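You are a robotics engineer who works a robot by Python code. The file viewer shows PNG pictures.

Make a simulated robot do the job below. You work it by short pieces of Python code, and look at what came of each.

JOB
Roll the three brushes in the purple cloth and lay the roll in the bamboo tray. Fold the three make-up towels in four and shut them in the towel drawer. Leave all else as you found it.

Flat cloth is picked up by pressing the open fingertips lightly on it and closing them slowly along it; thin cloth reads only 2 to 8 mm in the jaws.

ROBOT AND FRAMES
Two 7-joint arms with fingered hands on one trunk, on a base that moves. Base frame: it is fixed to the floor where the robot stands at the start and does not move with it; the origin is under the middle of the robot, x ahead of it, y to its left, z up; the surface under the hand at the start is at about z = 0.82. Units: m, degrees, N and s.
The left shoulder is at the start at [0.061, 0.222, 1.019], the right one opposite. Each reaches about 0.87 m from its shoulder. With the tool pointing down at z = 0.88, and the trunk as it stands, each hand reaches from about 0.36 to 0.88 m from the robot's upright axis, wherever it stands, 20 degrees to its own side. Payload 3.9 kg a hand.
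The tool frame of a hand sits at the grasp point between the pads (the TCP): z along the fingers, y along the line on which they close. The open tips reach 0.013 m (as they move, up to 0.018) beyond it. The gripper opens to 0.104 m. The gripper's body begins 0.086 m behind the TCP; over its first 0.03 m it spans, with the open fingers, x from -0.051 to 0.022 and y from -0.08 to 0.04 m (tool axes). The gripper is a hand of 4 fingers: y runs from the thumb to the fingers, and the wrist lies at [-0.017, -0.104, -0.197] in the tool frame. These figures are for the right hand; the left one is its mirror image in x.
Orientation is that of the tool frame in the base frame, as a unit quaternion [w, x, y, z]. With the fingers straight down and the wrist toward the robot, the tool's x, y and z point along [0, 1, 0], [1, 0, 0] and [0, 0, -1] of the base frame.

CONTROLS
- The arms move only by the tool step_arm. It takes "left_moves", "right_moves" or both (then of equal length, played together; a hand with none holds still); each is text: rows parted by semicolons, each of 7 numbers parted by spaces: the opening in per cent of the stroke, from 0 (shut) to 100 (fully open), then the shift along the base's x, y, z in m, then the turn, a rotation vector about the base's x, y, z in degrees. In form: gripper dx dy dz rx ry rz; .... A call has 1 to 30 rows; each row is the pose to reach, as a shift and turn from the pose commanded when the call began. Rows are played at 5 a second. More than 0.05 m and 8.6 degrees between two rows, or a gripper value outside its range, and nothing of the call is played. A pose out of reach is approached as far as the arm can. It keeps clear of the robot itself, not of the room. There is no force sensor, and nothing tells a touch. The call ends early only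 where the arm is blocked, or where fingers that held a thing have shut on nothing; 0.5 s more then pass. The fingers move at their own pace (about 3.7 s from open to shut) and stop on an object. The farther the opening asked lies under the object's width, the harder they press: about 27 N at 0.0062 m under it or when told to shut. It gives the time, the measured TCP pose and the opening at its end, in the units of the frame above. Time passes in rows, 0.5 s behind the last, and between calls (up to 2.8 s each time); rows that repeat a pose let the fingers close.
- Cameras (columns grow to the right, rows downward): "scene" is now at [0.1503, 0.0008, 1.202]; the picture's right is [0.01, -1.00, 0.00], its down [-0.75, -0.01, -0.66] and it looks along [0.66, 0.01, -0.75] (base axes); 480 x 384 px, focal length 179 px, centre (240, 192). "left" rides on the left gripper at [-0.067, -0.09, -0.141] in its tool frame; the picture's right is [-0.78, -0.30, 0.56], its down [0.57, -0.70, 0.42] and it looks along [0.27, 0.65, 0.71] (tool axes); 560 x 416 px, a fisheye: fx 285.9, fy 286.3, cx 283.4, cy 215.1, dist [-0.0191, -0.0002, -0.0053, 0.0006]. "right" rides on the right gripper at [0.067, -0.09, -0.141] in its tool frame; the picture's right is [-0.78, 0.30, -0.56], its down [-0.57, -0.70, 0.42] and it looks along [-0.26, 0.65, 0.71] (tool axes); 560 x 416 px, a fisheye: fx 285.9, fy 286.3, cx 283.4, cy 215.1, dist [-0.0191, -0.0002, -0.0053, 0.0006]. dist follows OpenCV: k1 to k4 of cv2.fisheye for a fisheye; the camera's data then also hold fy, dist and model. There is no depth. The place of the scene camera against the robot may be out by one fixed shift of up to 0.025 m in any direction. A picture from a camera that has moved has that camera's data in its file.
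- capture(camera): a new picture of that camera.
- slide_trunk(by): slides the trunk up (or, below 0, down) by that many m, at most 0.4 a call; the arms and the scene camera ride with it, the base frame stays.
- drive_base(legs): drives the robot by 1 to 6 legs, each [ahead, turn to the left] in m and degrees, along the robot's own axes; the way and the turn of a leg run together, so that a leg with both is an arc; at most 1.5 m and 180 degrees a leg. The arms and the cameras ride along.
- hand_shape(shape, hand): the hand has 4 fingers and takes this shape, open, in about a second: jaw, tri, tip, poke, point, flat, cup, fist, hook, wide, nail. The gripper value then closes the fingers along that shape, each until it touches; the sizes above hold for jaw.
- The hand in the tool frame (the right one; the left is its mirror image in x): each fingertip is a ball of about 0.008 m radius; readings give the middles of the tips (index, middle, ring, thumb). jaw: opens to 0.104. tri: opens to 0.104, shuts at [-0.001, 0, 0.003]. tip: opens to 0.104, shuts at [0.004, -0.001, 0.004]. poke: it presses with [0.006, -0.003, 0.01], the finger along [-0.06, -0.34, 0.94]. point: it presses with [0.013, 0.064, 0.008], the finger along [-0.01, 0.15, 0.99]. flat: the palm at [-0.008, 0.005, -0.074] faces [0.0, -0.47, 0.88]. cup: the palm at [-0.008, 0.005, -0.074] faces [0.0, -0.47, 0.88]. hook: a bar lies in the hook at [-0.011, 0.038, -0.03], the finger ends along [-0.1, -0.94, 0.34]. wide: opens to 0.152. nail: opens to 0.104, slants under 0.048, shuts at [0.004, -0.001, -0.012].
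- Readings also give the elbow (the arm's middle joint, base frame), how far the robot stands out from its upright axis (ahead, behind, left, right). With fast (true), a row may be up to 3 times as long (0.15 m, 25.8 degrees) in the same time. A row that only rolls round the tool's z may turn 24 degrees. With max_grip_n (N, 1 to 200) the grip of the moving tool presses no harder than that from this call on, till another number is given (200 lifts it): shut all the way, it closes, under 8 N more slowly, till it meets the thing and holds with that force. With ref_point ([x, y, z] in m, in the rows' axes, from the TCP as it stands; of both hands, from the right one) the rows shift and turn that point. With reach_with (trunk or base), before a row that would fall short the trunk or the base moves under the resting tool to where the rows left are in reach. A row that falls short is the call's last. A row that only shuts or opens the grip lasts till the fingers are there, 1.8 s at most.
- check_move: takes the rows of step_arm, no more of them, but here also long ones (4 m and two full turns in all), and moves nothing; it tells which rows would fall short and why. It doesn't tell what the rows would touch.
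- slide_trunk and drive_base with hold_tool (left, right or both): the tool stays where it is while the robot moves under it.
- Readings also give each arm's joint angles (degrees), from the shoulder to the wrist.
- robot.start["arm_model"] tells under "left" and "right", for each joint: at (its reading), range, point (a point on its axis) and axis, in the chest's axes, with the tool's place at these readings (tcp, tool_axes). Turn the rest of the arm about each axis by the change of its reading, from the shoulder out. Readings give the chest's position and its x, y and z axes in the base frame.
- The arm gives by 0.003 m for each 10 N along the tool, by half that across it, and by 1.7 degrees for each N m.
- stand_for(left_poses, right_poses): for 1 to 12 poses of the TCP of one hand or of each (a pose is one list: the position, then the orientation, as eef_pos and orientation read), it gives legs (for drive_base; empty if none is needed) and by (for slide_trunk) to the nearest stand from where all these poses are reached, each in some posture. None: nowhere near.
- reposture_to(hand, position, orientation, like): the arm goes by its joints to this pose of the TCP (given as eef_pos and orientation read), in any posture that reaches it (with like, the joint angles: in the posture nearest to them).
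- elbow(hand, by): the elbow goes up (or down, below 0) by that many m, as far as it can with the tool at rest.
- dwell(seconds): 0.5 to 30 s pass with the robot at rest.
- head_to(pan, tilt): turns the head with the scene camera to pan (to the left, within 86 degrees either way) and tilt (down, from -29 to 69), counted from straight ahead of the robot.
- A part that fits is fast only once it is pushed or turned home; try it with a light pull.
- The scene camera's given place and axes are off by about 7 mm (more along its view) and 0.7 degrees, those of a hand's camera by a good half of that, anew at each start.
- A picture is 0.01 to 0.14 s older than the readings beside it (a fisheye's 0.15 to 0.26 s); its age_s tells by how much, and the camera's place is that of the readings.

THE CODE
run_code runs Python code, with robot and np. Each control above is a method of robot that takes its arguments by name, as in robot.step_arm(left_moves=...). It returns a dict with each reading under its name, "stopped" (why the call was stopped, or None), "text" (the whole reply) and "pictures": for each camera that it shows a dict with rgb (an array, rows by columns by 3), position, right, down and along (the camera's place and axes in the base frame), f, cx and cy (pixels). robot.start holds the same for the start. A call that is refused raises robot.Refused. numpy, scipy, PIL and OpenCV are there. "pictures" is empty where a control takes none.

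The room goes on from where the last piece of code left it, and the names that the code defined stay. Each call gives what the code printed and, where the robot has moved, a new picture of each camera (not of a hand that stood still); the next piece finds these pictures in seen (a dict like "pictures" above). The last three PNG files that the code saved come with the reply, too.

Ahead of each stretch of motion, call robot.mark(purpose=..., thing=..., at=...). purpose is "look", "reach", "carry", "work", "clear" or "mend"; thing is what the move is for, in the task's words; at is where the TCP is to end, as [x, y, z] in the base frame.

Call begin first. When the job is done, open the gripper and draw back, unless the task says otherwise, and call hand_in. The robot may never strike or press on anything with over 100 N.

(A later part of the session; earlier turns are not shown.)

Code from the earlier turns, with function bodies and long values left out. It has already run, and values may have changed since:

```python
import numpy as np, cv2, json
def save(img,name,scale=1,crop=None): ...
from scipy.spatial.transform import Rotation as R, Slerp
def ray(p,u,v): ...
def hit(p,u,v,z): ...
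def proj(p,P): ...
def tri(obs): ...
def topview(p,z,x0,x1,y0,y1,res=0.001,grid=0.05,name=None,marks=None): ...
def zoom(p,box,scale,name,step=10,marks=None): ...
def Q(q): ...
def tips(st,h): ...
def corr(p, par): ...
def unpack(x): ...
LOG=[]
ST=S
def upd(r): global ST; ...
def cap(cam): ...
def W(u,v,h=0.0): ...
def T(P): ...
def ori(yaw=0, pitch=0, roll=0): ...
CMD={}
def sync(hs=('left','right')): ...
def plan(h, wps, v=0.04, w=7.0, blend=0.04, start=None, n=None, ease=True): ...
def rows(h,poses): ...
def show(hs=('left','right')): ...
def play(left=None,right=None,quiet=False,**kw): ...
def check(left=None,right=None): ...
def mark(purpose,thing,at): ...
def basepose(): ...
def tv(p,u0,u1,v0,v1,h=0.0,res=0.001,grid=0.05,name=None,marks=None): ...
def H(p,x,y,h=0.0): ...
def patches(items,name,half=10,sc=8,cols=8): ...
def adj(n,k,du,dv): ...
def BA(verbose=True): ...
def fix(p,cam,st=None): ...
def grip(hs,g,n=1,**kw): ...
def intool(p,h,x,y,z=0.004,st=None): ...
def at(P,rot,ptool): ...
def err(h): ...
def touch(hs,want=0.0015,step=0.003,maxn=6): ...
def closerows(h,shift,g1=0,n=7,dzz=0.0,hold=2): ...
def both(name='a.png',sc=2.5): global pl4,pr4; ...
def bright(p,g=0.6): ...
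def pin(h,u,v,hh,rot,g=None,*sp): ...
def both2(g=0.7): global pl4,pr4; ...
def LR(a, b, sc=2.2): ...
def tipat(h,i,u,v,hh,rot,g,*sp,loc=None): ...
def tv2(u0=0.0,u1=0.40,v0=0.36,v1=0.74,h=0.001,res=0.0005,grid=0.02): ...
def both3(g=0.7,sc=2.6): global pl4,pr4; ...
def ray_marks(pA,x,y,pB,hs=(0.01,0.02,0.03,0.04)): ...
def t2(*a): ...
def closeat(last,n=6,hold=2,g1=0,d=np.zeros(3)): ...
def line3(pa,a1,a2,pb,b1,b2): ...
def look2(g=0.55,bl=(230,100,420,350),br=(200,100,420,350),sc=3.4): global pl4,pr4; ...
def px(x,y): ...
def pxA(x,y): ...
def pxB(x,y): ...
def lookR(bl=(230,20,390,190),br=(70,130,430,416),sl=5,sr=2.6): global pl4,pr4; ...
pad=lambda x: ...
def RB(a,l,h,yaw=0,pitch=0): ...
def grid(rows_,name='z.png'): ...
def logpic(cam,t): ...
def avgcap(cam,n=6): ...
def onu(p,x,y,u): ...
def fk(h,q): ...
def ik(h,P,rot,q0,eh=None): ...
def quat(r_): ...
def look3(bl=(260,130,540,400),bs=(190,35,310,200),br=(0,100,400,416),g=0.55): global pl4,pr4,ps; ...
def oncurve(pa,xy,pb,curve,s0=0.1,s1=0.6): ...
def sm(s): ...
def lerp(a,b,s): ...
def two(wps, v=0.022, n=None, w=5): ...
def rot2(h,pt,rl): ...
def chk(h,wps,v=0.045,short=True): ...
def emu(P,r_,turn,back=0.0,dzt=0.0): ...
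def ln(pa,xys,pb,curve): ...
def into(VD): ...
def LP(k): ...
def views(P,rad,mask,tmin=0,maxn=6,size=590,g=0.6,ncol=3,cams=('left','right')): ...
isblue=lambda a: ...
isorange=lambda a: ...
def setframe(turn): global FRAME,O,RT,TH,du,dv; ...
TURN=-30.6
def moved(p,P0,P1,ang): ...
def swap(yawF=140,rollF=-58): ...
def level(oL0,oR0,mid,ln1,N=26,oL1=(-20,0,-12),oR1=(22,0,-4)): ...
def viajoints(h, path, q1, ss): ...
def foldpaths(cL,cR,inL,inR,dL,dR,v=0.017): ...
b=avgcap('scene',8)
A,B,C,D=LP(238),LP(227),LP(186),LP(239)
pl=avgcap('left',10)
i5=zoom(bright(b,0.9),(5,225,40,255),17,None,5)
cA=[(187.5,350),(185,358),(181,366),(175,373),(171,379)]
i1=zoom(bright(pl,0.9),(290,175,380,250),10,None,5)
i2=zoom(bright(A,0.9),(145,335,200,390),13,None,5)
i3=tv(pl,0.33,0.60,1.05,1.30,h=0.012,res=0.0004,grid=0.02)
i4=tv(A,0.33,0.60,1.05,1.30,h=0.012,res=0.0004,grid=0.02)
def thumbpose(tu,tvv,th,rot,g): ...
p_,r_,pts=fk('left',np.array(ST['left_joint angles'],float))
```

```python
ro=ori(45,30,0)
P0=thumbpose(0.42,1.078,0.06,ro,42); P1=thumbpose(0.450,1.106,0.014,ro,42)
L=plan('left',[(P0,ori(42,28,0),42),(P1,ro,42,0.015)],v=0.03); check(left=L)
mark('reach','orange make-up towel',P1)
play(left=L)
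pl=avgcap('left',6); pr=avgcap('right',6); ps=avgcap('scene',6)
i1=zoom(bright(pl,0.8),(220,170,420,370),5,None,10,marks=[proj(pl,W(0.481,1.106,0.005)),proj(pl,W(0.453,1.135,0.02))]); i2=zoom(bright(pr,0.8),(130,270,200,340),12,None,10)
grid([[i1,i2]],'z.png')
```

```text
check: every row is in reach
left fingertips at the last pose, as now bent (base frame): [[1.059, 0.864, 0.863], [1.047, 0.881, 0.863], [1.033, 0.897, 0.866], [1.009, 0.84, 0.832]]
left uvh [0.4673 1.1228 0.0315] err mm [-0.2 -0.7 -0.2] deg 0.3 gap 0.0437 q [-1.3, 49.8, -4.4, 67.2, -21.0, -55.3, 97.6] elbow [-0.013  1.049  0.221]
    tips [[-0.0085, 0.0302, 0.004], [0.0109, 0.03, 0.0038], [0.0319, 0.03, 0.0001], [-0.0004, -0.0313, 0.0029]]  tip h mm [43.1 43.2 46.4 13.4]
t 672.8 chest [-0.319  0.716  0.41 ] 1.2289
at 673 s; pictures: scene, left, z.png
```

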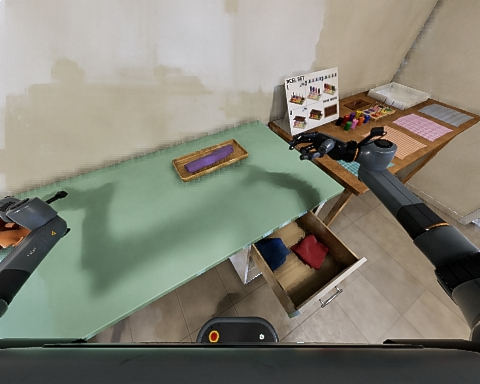

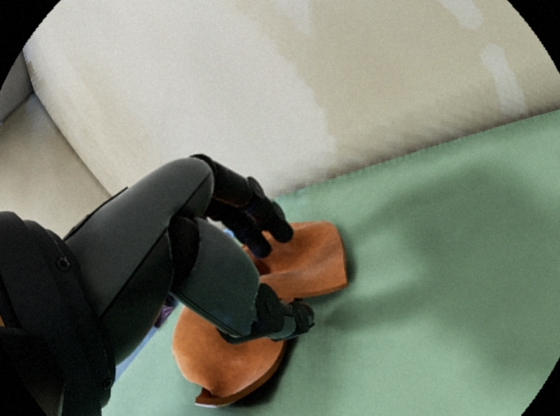

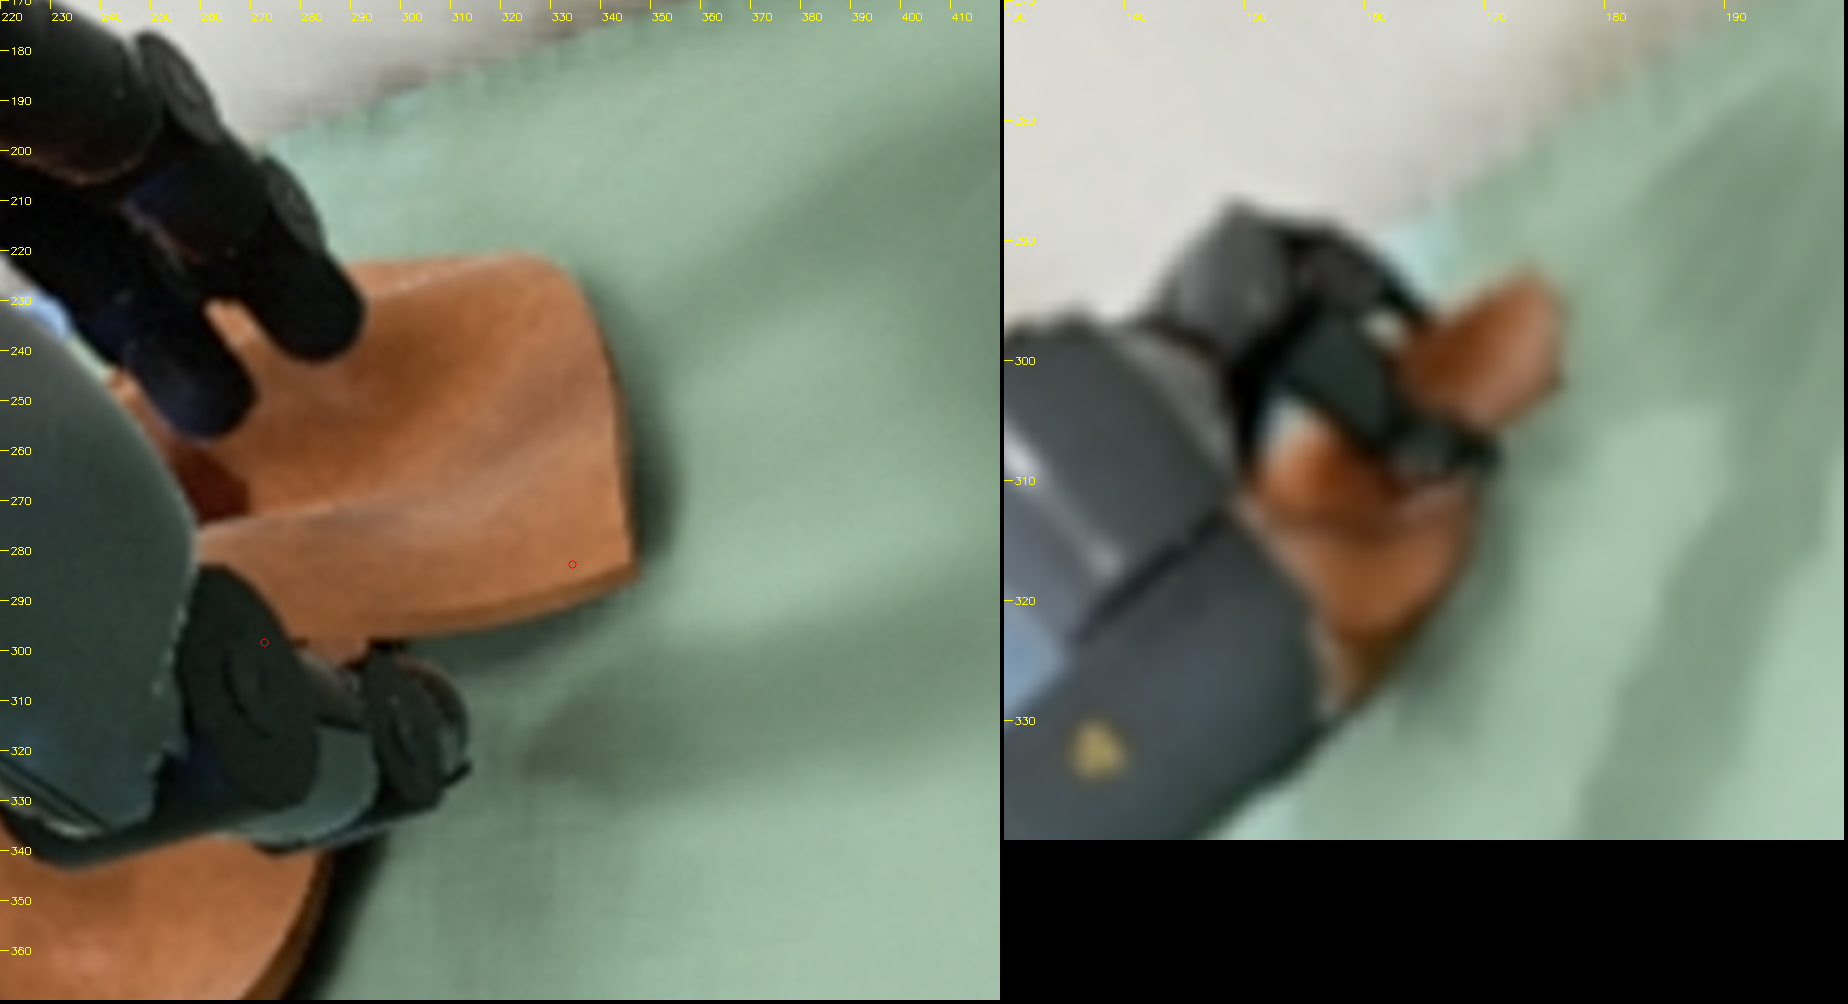

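```python
k0=[k for k,(c,p,st) in enumerate(LOG) if c=='left' and 669<st['time_s']<671][-1]; p0=LP(k0)
print('K1',t2((pl,347,284),(p0,366.5,209.5)))
print('standing tip',t2((pl,204,387),(p0,332.5,282.5)))
c0=[(366.5,210),(355,217.5),(343,223.5),(331,227.5),(320,232)]
for xy in [(335,290),(320,295),(305,297),(290,298),(280,298)]: print('near',xy,oncurve(pl,xy,p0,c0,0.12,0.3))
c0=[(366.5,209),(358,202),(348,194),(338,189),(330,188)]
for xy in [(346,265),(343,250),(339,235)]: print('far',xy,oncurve(pl,xy,p0,c0,0.12,0.35))
print([T(x).round(4) for x in [np.array(ST['left_eef_pos'])+CMD['left'][1].apply(t) for t in tips(ST,'left')]])
print(H(pl,347,285,0.003))
```

```text
K1 (array([ 0.4913,  1.1119, -0.0083]), array([[-0.7, -1.9],
       [ 0.7,  0.9]]))
standing tip (array([0.3763, 1.1333, 0.0211]), array([[ 0.1,  0.2],
       [-0.1, -0.1]]))
near (335, 290) (array([0.4771, 1.1049, 0.0023]), np.float64(2.6977740848705043))
near (320, 295) (array([0.4642, 1.0981, 0.0154]), np.float64(2.5749123270293532))
near (305, 297) (array([0.4552, 1.0939, 0.0264]), np.float64(1.1164823619494133))
near (290, 298) (array([0.4542, 1.111 , 0.0236]), np.float64(0.07079719624142702))
near (280, 298) (array([0.4544, 1.1269, 0.0202]), np.float64(0.07871594889596294))
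far (346, 265) (array([ 0.5067,  1.122 , -0.0078]), np.float64(0.14458140252959023))
far (343, 250) (array([ 0.5205,  1.1329, -0.0056]), np.float64(0.12907078233093017))
far (339, 235) (array([ 0.5371,  1.1475, -0.0039]), np.float64(0.10911889771544986))
[array([ 0.553 ,  2.7048, -0.2831]), array([ 0.5707,  2.7064, -0.2753]), array([ 0.5913,  2.7078, -0.27  ]), array([ 0.562 ,  2.6449, -0.2696])]
[0.4813 1.096  0.003 ]
at 673 s; pictures: none, as the robot has not moved
```

```python
P2=thumbpose(0.455,1.110,0.008,ro,42)
play(left=plan('left',[(P2,ro,42)],n=2),quiet=True); print(err('left'))
touch(['left'],want=0.0008,step=0.003,maxn=3)
show(['left'])
pl=avgcap('left',6)
zoom(bright(pl,0.8),(240,200,380,350),7,'z.png',10)
```

```text
[-0.0002 -0.0005  0.0006]
{'left': (np.float64(25.2), np.float64(2.5))}
left uvh [0.4716 1.1267 0.0252] err mm [-0.9 -0.8  2.5] deg 0.3 gap 0.0428 q [0.5, 49.4, -5.1, 63.8, -21.6, -54.0, 98.4] elbow [-0.007  1.043  0.22 ]
    tips [[-0.0085, 0.0302, 0.004], [0.0109, 0.03, 0.0038], [0.0319, 0.03, 0.0001], [-0.0001, -0.0293, 0.0031]]  tip h mm [36.7 36.8 40.   8. ]
t 674.2 chest [-0.32   0.715  0.41 ] 1.2289
at 674 s; pictures: scene, left, z.png
```

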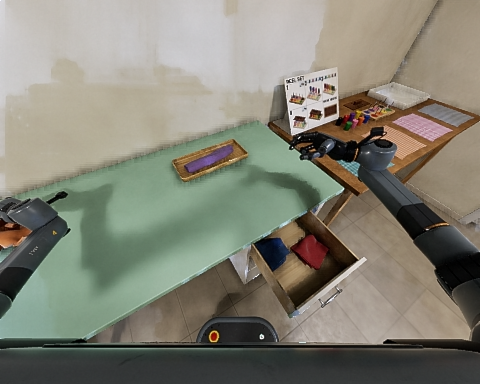

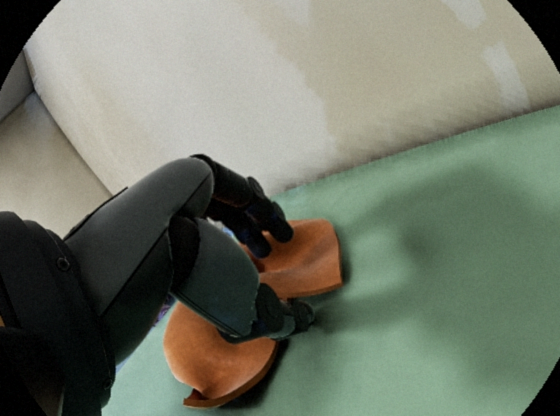

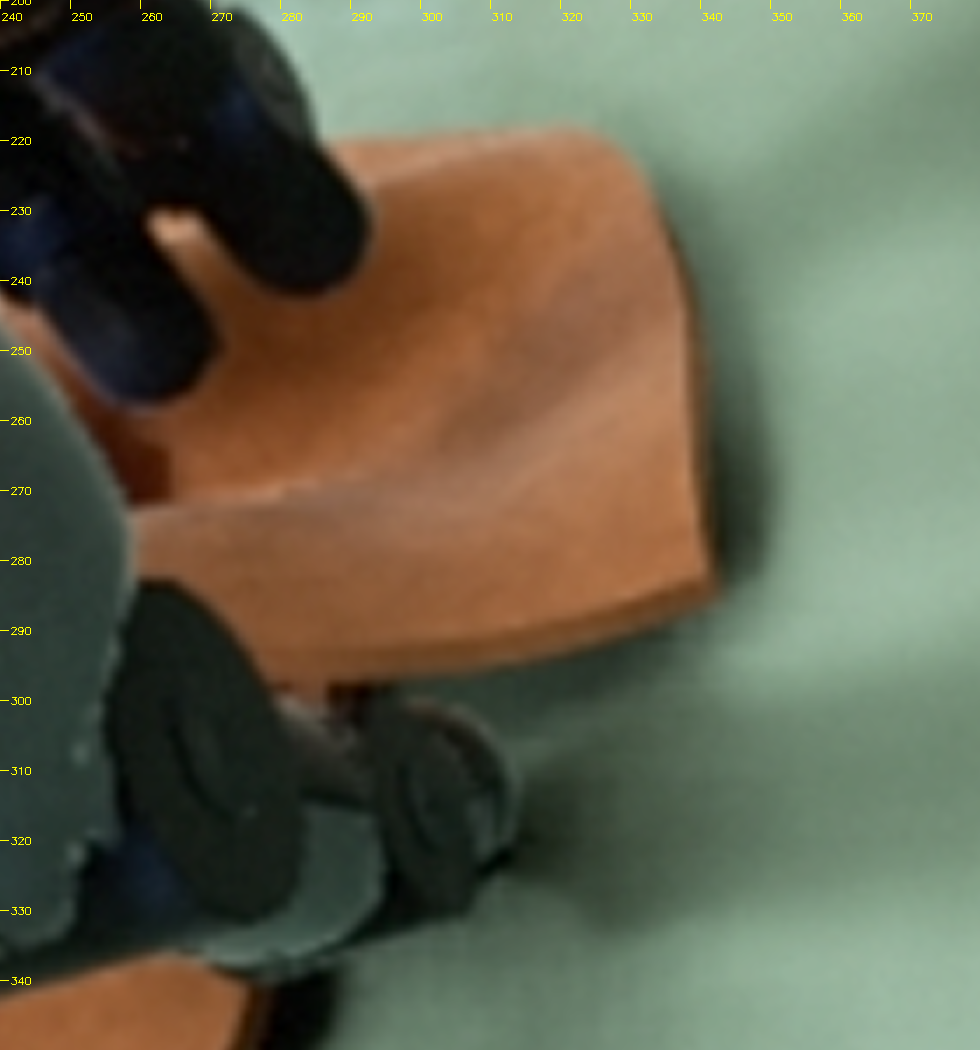

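```python
K1=H(pl,342,284,0.003); print(K1,H(pl,310,294,0.011),H(pl,338,245,0.004))
th=T(np.array(ST['left_eef_pos'])+CMD['left'][1].apply([0,-0.03,0.003])); print('thumb',th)
e=np.array([-0.588,0.809]); n=np.array([0.809,0.588]); tg=K1[:2]+0.026*e+0.012*n; print(tg)
P3=thumbpose(tg[0],tg[1],0.0085,ro,42)
L=plan('left',[(thumbpose(0.457,1.111,0.008,ro,42),ro,42),(P3,ro,42)],v=0.006); print(len(L))
play(left=L)
pl=avgcap('left',6)
zoom(bright(pl,0.8),(240,200,380,350),7,'z.png',10)
```

```text
[0.4821 1.0972 0.003 ] [0.4672 1.1087 0.011 ] [0.5149 1.1233 0.004 ]
thumb [0.4543 1.1093 0.0076]
[0.4765 1.1253]
7
left uvh [0.4934 1.1422 0.0265] err mm [-0.5 -0.6  0.3] deg 0.2 gap 0.043 q [5.5, 50.0, -6.3, 55.7, -21.4, -49.6, 98.2] elbow [0.013 1.033 0.226]
    tips [[-0.0085, 0.0302, 0.004], [0.0109, 0.03, 0.0038], [0.0319, 0.03, 0.0001], [-0.0001, -0.0308, 0.003]]  tip h mm [38.1 38.1 41.3  8.6]
t 676.0 chest [-0.319  0.716  0.41 ] 1.2288
at 676 s; pictures: scene, left, z.png
```

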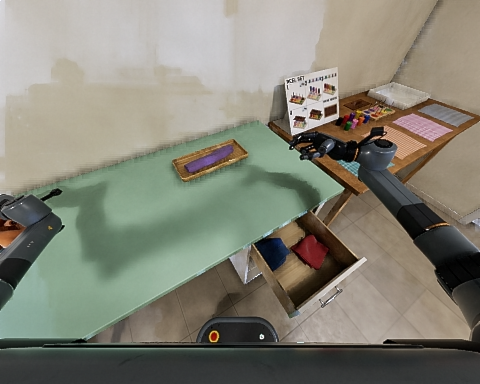

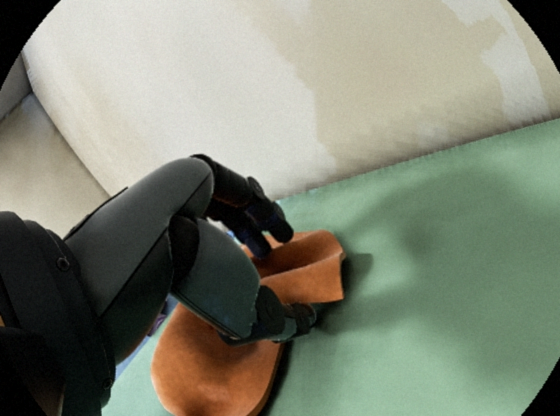

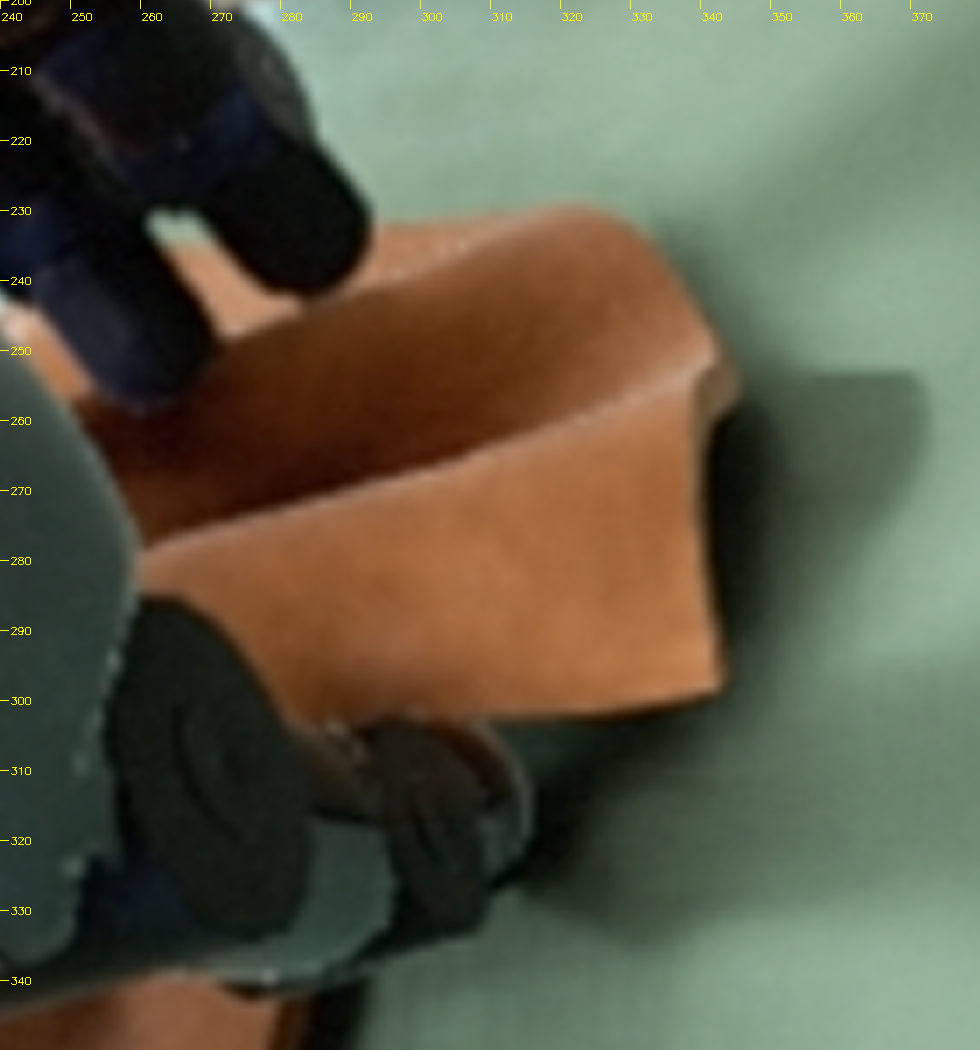

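```python
L=[]
gs=[42,40,36,30,24,18,12,6,0,0,0]; ps_=[25,19,14,12,12,12,12,12,12,12,12]
for g,pt in zip(gs,ps_):
    r_=ori(45,pt,0); s=(42-g)/42
    L.append((thumbpose(tg[0]+0.003*s,tg[1]+0.003*s,0.009+0.004*s,r_,max(g,7)),r_,g))
check(left=L)
play(left=L,max_grip_n=22)
pl=avgcap('left',4)
zoom(bright(pl,0.8),(240,200,380,350),7,'z.png',10)
```

```text
check: every row is in reach
left fingertips at the last pose, as now bent (base frame): [[1.081, 0.874, 0.84], [1.07, 0.891, 0.84], [1.057, 0.907, 0.844], [1.027, 0.847, 0.828]]
left uvh [0.4869 1.1362 0.0186] err mm [-0.2  0.3  0.2] deg 0.2 gap 0.0099 q [9.1, 52.8, -3.3, 56.8, 6.3, -53.7, 75.8] elbow [0.03  1.032 0.241]
    tips [[-0.0078, 0.0129, 0.0048], [0.0108, 0.0105, 0.0042], [0.029, 0.0075, 0.0015], [-0.0008, -0.0044, -0.0007]]  tip h mm [16.6 16.7 18.7 18.4]
t 678.6 chest [-0.319  0.716  0.41 ] 1.2288
at 679 s; pictures: scene, left, z.png
```

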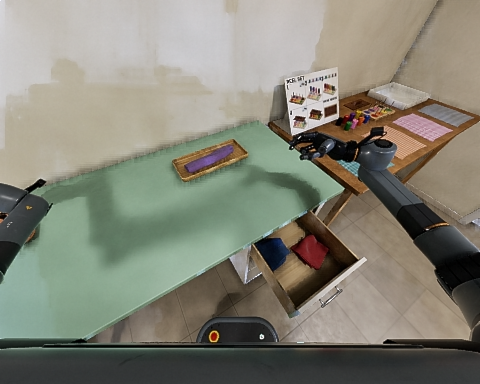

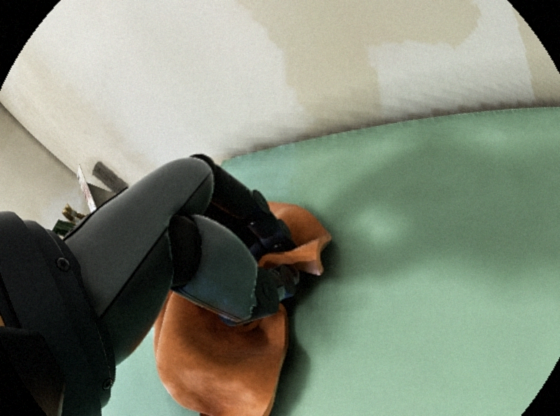

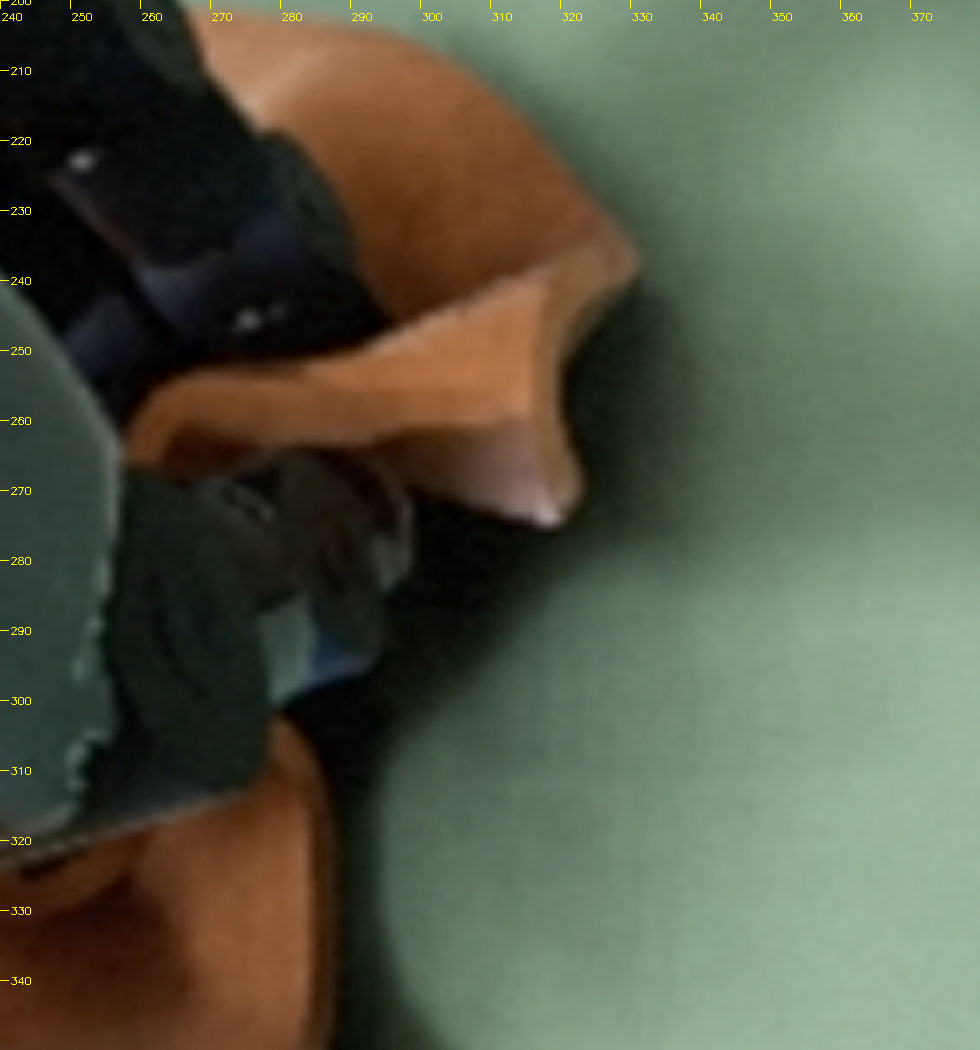

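```python
w1=[(W(0.47,1.13,0.10),ori(42,14,0),0,0.018),(W(0.41,1.05,0.30),ori(25,18,-10),0,0.03),(W(0.30,0.78,0.45),ori(-15,18,-28),0)]
setframe(TURN)
w1+=[(W(0.27,0.76,0.52),ori(-12,15,-42),0,0.03)]
L=plan('left',w1,v=0.04); print(len(L)); check(left=L)
mark('work','orange make-up towel',W(0.27,0.76,0.52))
play(left=L)
look3(bl=(200,150,500,416),bs=(150,20,310,220),br=(0,0,400,416))
```

```text
34
check: every row is in reach
left fingertips at the last pose, as now bent (base frame): [[0.669, 0.224, 1.344], [0.679, 0.234, 1.332], [0.688, 0.247, 1.32], [0.663, 0.241, 1.34]]
left uvh [0.2701 0.7598 0.52  ] err mm [ 0.1 -0.2 -0. ] deg 0.3 gap 0.0032 q [65.8, 60.5, -26.4, 116.7, 72.5, -67.0, 76.7] elbow [-0.02   1.134  0.414]
    tips [[-0.0078, 0.0124, 0.0048], [0.0103, 0.0083, 0.0032], [0.0295, 0.0041, 0.0008], [-0.0027, -0.0037, 0.001]]  tip h mm [524.1 512.4 500.6 520.4]
t 686.7 chest [-0.319  0.715  0.409] 1.2283
at 689 s; pictures: scene, left, z.png
```

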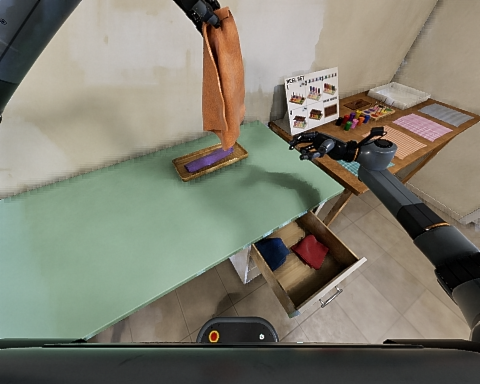

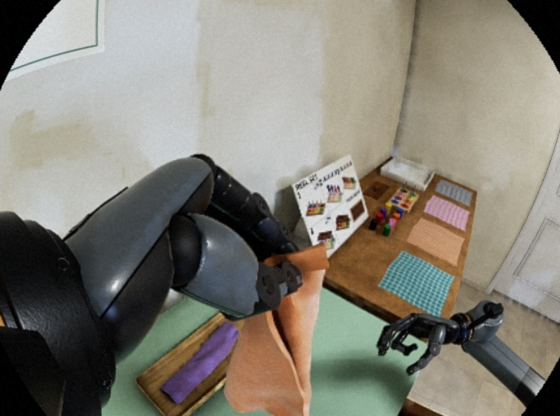

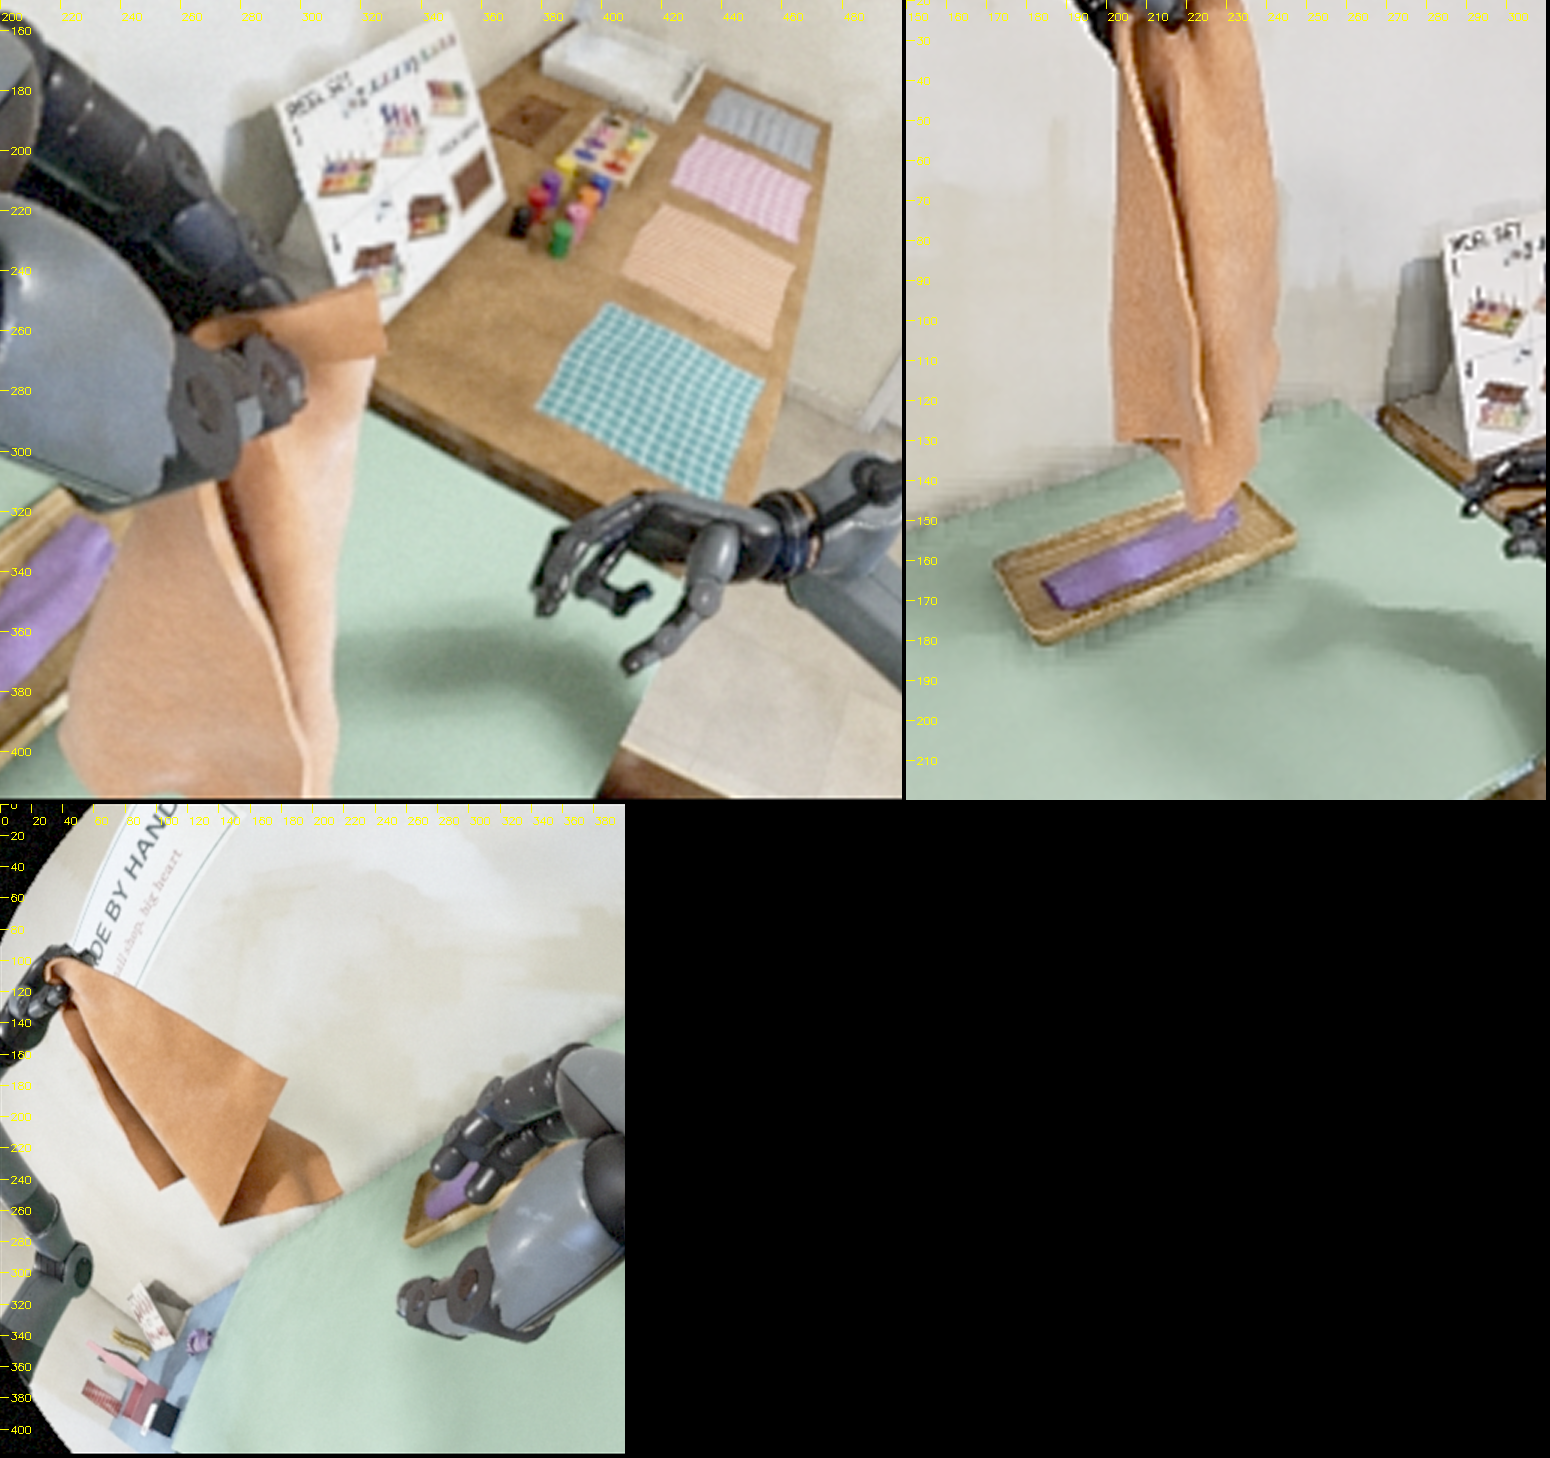

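```python
ps=avgcap('scene',4); pl4=avgcap('left',4); pr4=avgcap('right',4)
i1=zoom(bright(pl4,0.7),(240,225,350,335),6,None,10); i2=zoom(bright(ps,0.7),(185,0,255,55),9,None,10); i3=zoom(bright(pr4,0.7),(10,80,80,150),8,None,10)
i4=zoom(bright(ps,0.8),(190,70,260,160),8,None,10); i5=zoom(bright(pr4,0.8),(80,150,240,290),5.2,None,10)
grid([[i1,i2,i3],[i4,i5]],'z.png')
print('side R',t2((ps,243.5,110),(pr4,183,175)))
print('side L',t2((ps,226,131),(pr4,102,246)))
print('low',t2((ps,222,149),(pr4,220,251)))
print('fold',t2((ps,236,136),(pr4,141,269)))
```

```text
side R (array([0.3346, 0.7042, 0.3211]), array([[-0.2,  1.4],
       [-1.1, -3. ]]))
side L (array([0.2068, 0.7473, 0.3388]), array([[-0. , -1.3],
       [ 0.8,  2.4]]))
low (array([0.3072, 0.7736, 0.2044]), array([[ 0.1,  0.3],
       [-0.3, -0.7]]))
fold (array([0.2238, 0.7225, 0.2973]), array([[ 0.5,  4.4],
       [-3.4, -9.1]]))
at 690 s; pictures: z.png
```

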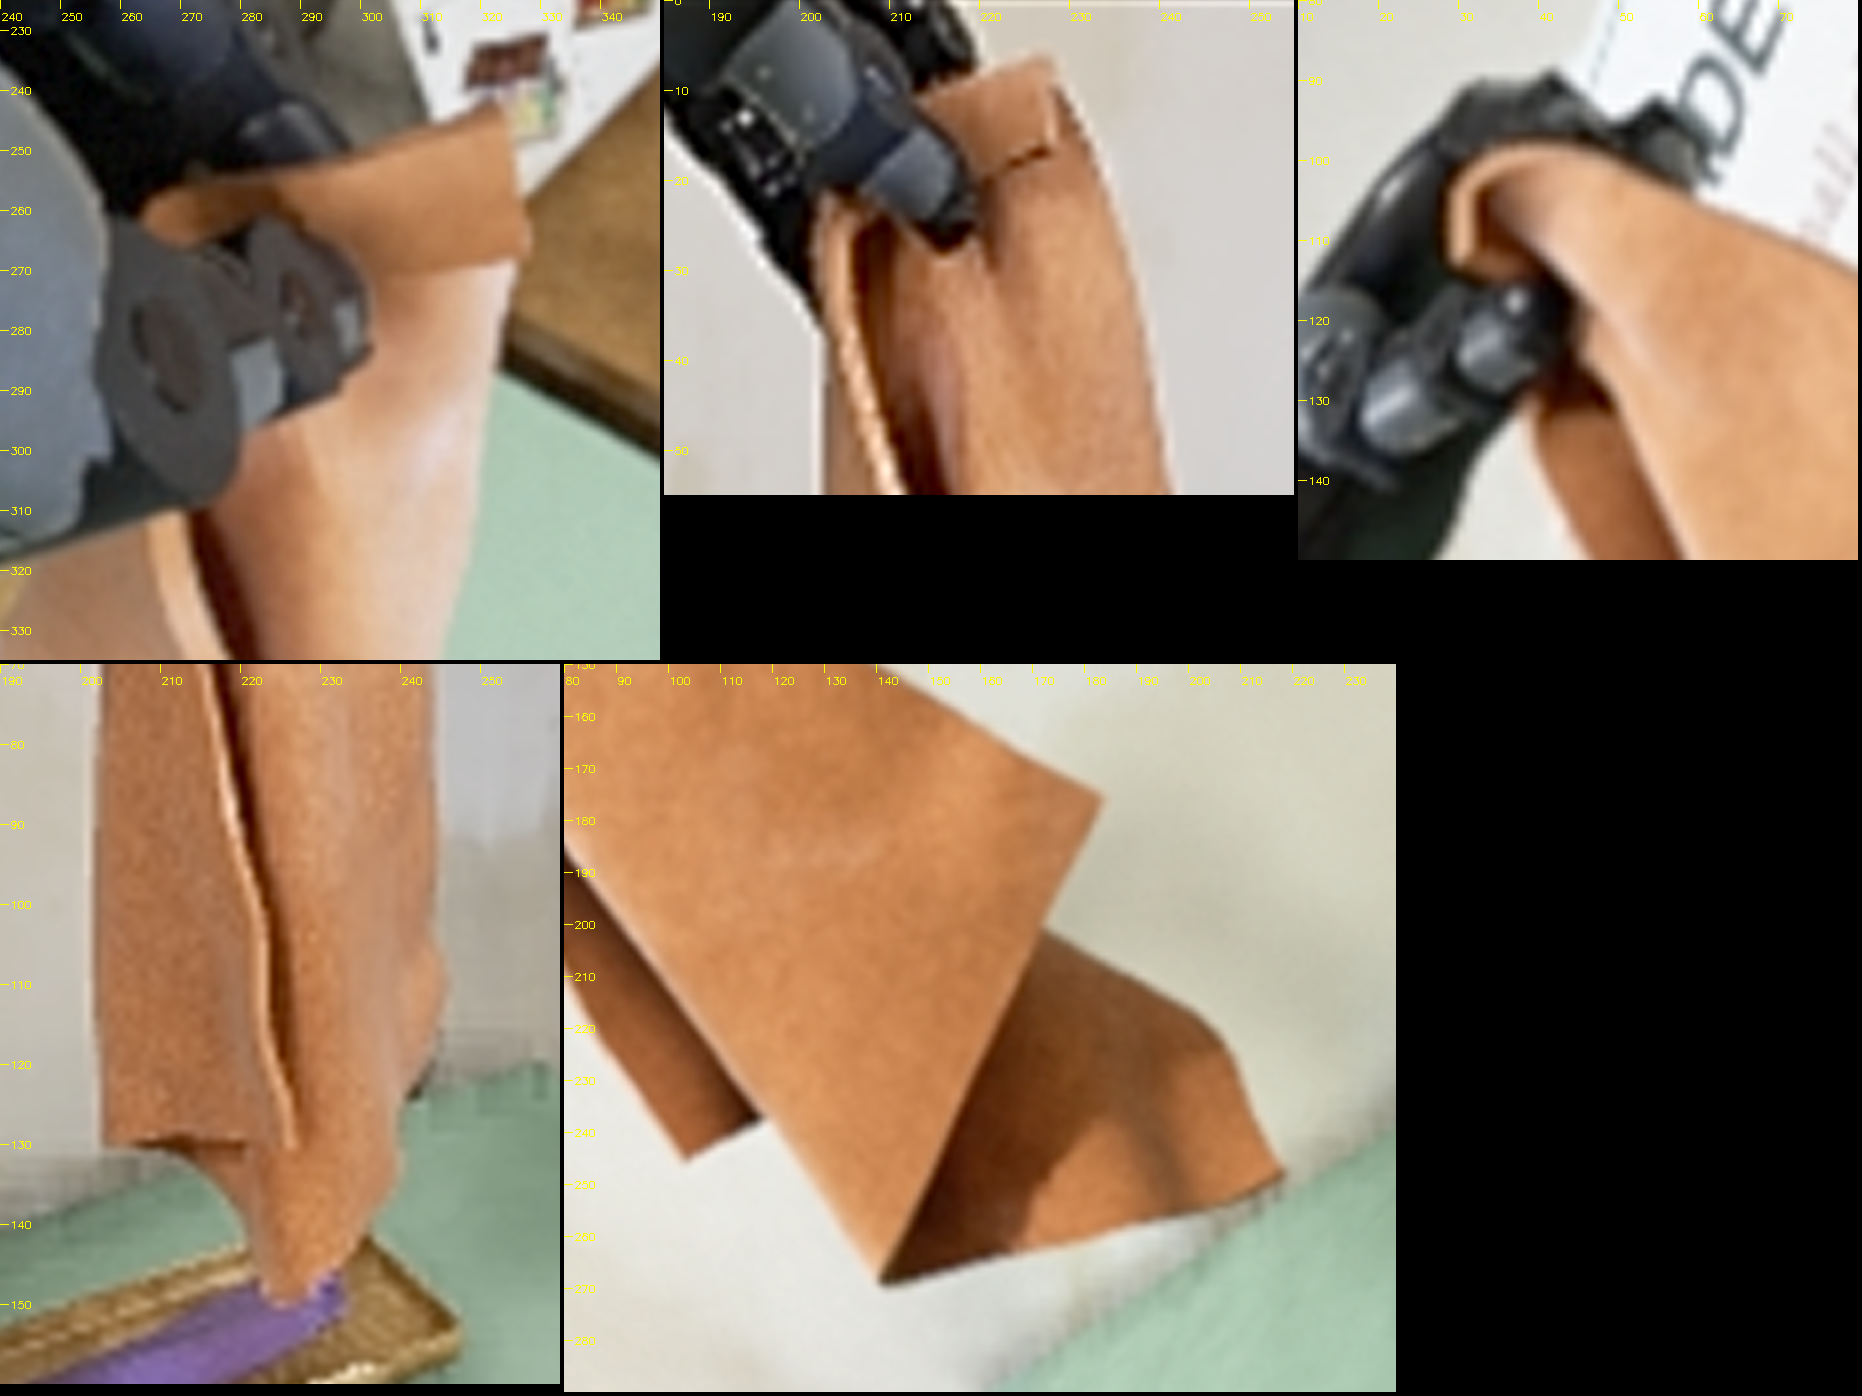

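```python
Pp=np.array(ST['left_eef_pos'])
for nm,xy in [('cornerR',(183.5,175.5)),('fold',(141,269)),('hem mid',(110,136)),('bottom hem mid',(163,220))]:
    print(nm)
    for s in np.arange(0.26,0.40,0.015):
        P=np.array(pr4['position'])+ray(pr4,*xy)*s; print('  ',round(s,3),T(P).round(3),np.round(proj(ps,P),1),np.round(proj(pl4,P)),round(np.linalg.norm(P-Pp),3))
print(T(pr4['position']),T(ps['position']),T(pl4['position']))
zoom(bright(pl4,0.8),(200,300,340,416),8,'z.png',10)
```

```text
cornerR
   0.26 [0.307 0.627 0.32 ] [270.2 116.6] [356. 332.] 0.242
   0.275 [0.312 0.642 0.32 ] [265.1 116. ] [346. 333.] 0.236
   0.29 [0.317 0.656 0.319] [260.  115.3] [335. 334.] 0.231
   0.305 [0.321 0.67  0.318] [255.  114.6] [324. 334.] 0.227
   0.32 [0.326 0.684 0.318] [250.1 114. ] [313. 335.] 0.223
   0.335 [0.331 0.698 0.317] [245.2 113.4] [302. 335.] 0.22
   0.35 [0.336 0.713 0.316] [240.5 112.7] [291. 336.] 0.219
   0.365 [0.34  0.727 0.316] [235.7 112.1] [280. 336.] 0.218
   0.38 [0.345 0.741 0.315] [231.1 111.5] [269. 336.] 0.219
   0.395 [0.35  0.755 0.315] [226.4 110.9] [258. 336.] 0.22
fold
   0.26 [0.219 0.639 0.298] [268.  141.3] [375. 393.] 0.257
   0.275 [0.219 0.654 0.296] [262.3 141.9] [365. 398.] 0.253
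   0.29 [0.219 0.669 0.295] [256.6 142.5] [355. 403.] 0.248
   0.305 [0.218 0.684 0.293] [251.  143.1] [345. 408.] 0.245
   0.32 [0.218 0.699 0.291] [245.4 143.7] [334. 413.] 0.243
   0.335 [0.218 0.714 0.289] [239.8 144.4] [323. 418.] 0.241
   0.35 [0.218 0.728 0.287] [234.3 145. ] [312. 422.] 0.241
   0.365 [0.217 0.743 0.285] [228.8 145.6] [301. 427.] 0.241
   0.38 [0.217 0.758 0.283] [223.3 146.2] [289. 431.] 0.243
   0.395 [0.217 0.773 0.281] [217.8 146.8] [278. 435.] 0.245
hem mid
   0.26 [0.287 0.625 0.394] [275.9  91.9] [381. 311.] 0.185
   0.275 [0.29  0.64  0.398] [270.2  89.7] [371. 310.] 0.172
   0.29 [0.294 0.654 0.402] [264.6  87.4] [360. 310.] 0.161
   0.305 [0.298 0.668 0.405] [258.9  85.2] [348. 309.] 0.15
   0.32 [0.301 0.682 0.409] [253.2  82.9] [336. 309.] 0.139
   0.335 [0.305 0.696 0.413] [247.5  80.6] [324. 308.] 0.13
   0.35 [0.308 0.71  0.416] [241.8  78.4] [311. 307.] 0.121
   0.365 [0.312 0.724 0.42 ] [236.   76.1] [297. 305.] 0.114
   0.38 [0.316 0.738 0.424] [230.3  73.8] [283. 304.] 0.109
   0.395 [0.319 0.752 0.427] [224.5  71.5] [268. 302.] 0.105
bottom hem mid
   0.26 [0.266 0.637 0.309] [267.7 128.1] [362. 362.] 0.245
   0.275 [0.268 0.652 0.307] [262.3 128. ] [352. 364.] 0.239
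   0.29 [0.271 0.666 0.306] [256.9 127.9] [341. 367.] 0.233
   0.305 [0.273 0.681 0.305] [251.6 127.8] [330. 370.] 0.229
   0.32 [0.276 0.696 0.303] [246.3 127.7] [319. 373.] 0.226
   0.335 [0.278 0.711 0.302] [241.  127.6] [308. 375.] 0.223
   0.35 [0.281 0.725 0.301] [235.9 127.5] [297. 377.] 0.222
   0.365 [0.283 0.74  0.3  ] [230.7 127.4] [285. 380.] 0.222
   0.38 [0.285 0.755 0.298] [225.7 127.4] [273. 382.] 0.222
   0.395 [0.288 0.77  0.297] [220.6 127.3] [262. 383.] 0.224
[0.2242 0.3812 0.3311] [-0.185   0.7119  0.5778] [0.1549 0.8104 0.6514]
at 690 s; pictures: z.png
```

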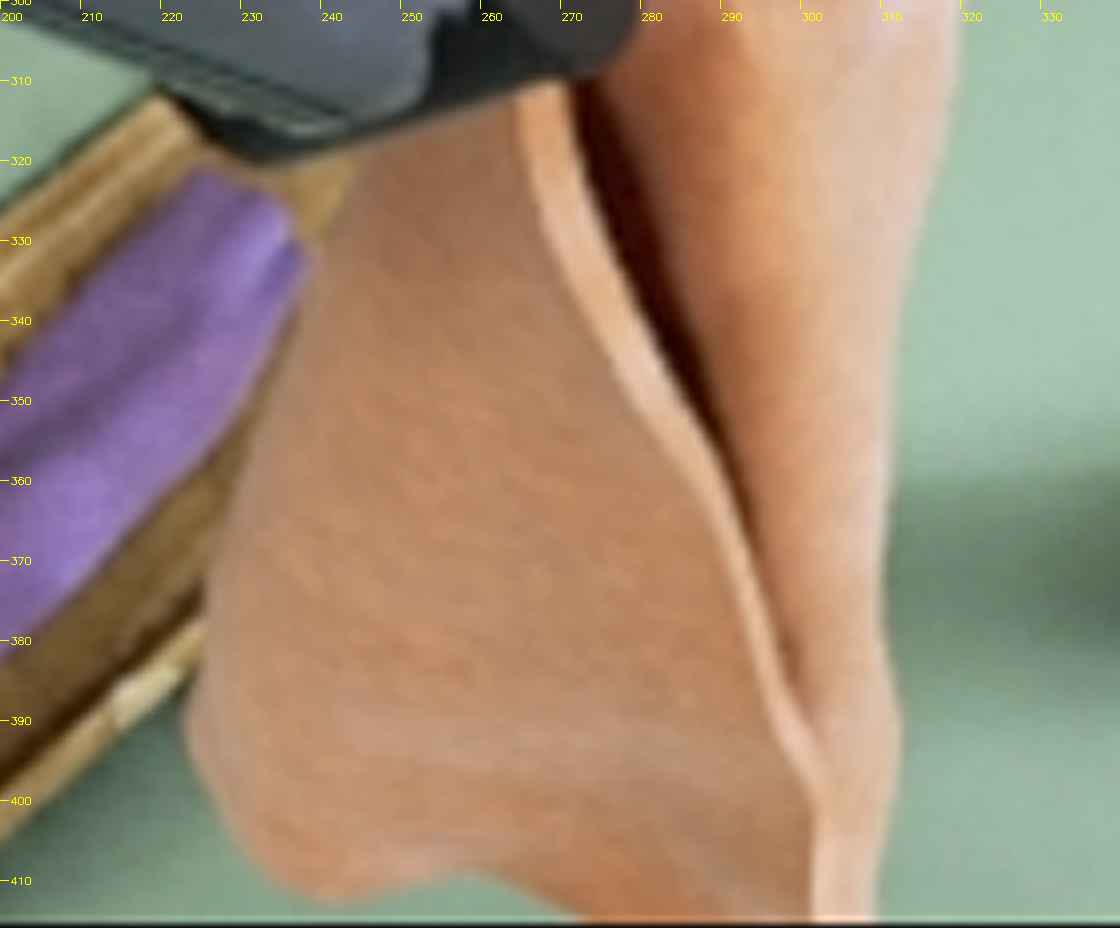

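```python
def rz(a): return R.from_euler('z',a,degrees=True)
dlt=-32; PL=np.array([0.27,0.76,0.52]); PL2=np.array([0.255,0.775,0.48])
cR=PL2+rz(dlt).apply(np.array([0.331,0.700,0.317])-PL); az=-16+dlt; dr=np.array([np.cos(np.radians(az)),np.sin(np.radians(az)),0]); print(cR,az)
Pg=cR-0.022*dr+[0,0,0.016]
L=plan('left',[(W(*PL2),rz(dlt)*CMD['left'][1],0)],n=12)
for roll in (72,80,60):
    rg=ori(90+az,0,roll)
    w=[(W(*(Pg+0.075*dr+[0,0,0.01])),rg,42),(W(*Pg),rg,42)]
    print(roll,chk('right',w))
    print(ik('right',W(*Pg),rg,np.array(ST['right_joint angles'],float)))
check(left=L); print(ST['right_joint angles'])
```

```text
[0.2749 0.6918 0.277 ] -48
72 (7, 'every row is in reach')
(array([ 54.2478,  42.7064, -50.3341,  64.8905, -36.65  ,  66.7982, 171.    ]), np.float64(3.533387714870264e-07), np.float64(0.0010944664897070847), array([-0.0014,  0.3531,  0.3118]))
80 (7, 'every row is in reach')
(array([ 51.8332,  40.0689, -49.2224,  62.7112, -32.0698,  68.3287, 171.    ]), np.float64(3.2170509932327907e-07), np.float64(0.0010053147940961326), array([-0.0044,  0.3611,  0.2961]))
60 (8, 'every row is in reach')
(array([ 59.0178,  47.3762, -54.2859,  69.0368, -41.9055,  63.474 , 171.    ]), np.float64(4.775191697726059e-07), np.float64(0.0014339666313645013), array([0.0023, 0.3406, 0.341 ]))
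check: every row is in reach
left fingertips at the last pose, as now bent (base frame): [[0.658, 0.246, 1.303], [0.672, 0.252, 1.291], [0.687, 0.257, 1.279], [0.66, 0.263, 1.3]]
[24.1, 48.3, -20.8, 71.2, -43.6, 64.4, 172.7]
at 690 s; pictures: scene
```

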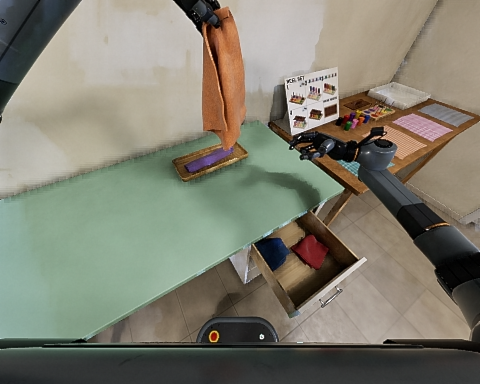

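```python
rg=ori(90+az,0,76)
print(chk('right',[(W(*(Pg+0.07*dr)),rg,42),(W(*Pg),rg,42),(W(0.23,0.66,0.30),ori(32,0,36),0),(W(0.19,0.66,0.30),ori(22,0,-4),0),(W(0.19,0.66,0.245),ori(22,0,-4),0),(W(0.275,0.66,0.208),rot2('right',2,-3),0),(W(0.24,0.66,0.135),rot2('right',6,-3),0),(W(0.14,0.66,0.048),rot2('right',40,0),0)]))
Rr=plan('right',[(W(*(Pg+0.062*dr+[0,0,0.004])),rg,42)],n=12)
mark('reach','orange make-up towel',W(*Pg))
play(left=L,right=Rr)
look3(bl=(200,200,460,416),bs=(180,30,310,190),br=(60,60,400,416))
```

```text
(29, 'right hand would fall short: row 16, 17, 18, 19, 20, 21, 22, 23, 24, 25, 26, 27, 28, 29 (row 16: joint 3, 7 at its end (1 is at the shoulder); short by 0.006 m and 6.0 degrees; another posture of the arm reaches the last pose; wit')
left uvh [0.2554 0.775  0.4795] err mm [ 0.4 -0.  -0.5] deg 0.2 gap 0.0029 q [60.9, 54.0, -17.9, 100.9, 104.7, -71.5, 32.1] elbow [-0.011  1.121  0.382]
    tips [[-0.0078, 0.0124, 0.0048], [0.0105, 0.0071, 0.0029], [0.0295, 0.0041, 0.0008], [-0.0033, -0.0045, 0.0015]]  tip h mm [483.7 471.7 459.9 479.8]
right uvh [0.3017 0.6623 0.2969] err mm [-0.   0.2 -0.1] deg 0.3 gap 0.0449 q [55.9, 33.5, -37.6, 44.1, -44.9, 82.2, 169.9] elbow [0.015 0.392 0.304]
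    tips [[0.0104, 0.0306, 0.0038], [-0.0107, 0.0305, 0.0038], [-0.03, -0.0069, -0.0543], [0.0002, -0.0307, 0.0034]]  tip h mm [306.  285.5 280.7 296.4]
t 693.2 chest [-0.319  0.715  0.409] 1.2282
at 694 s; pictures: scene, right, left, z.png
```

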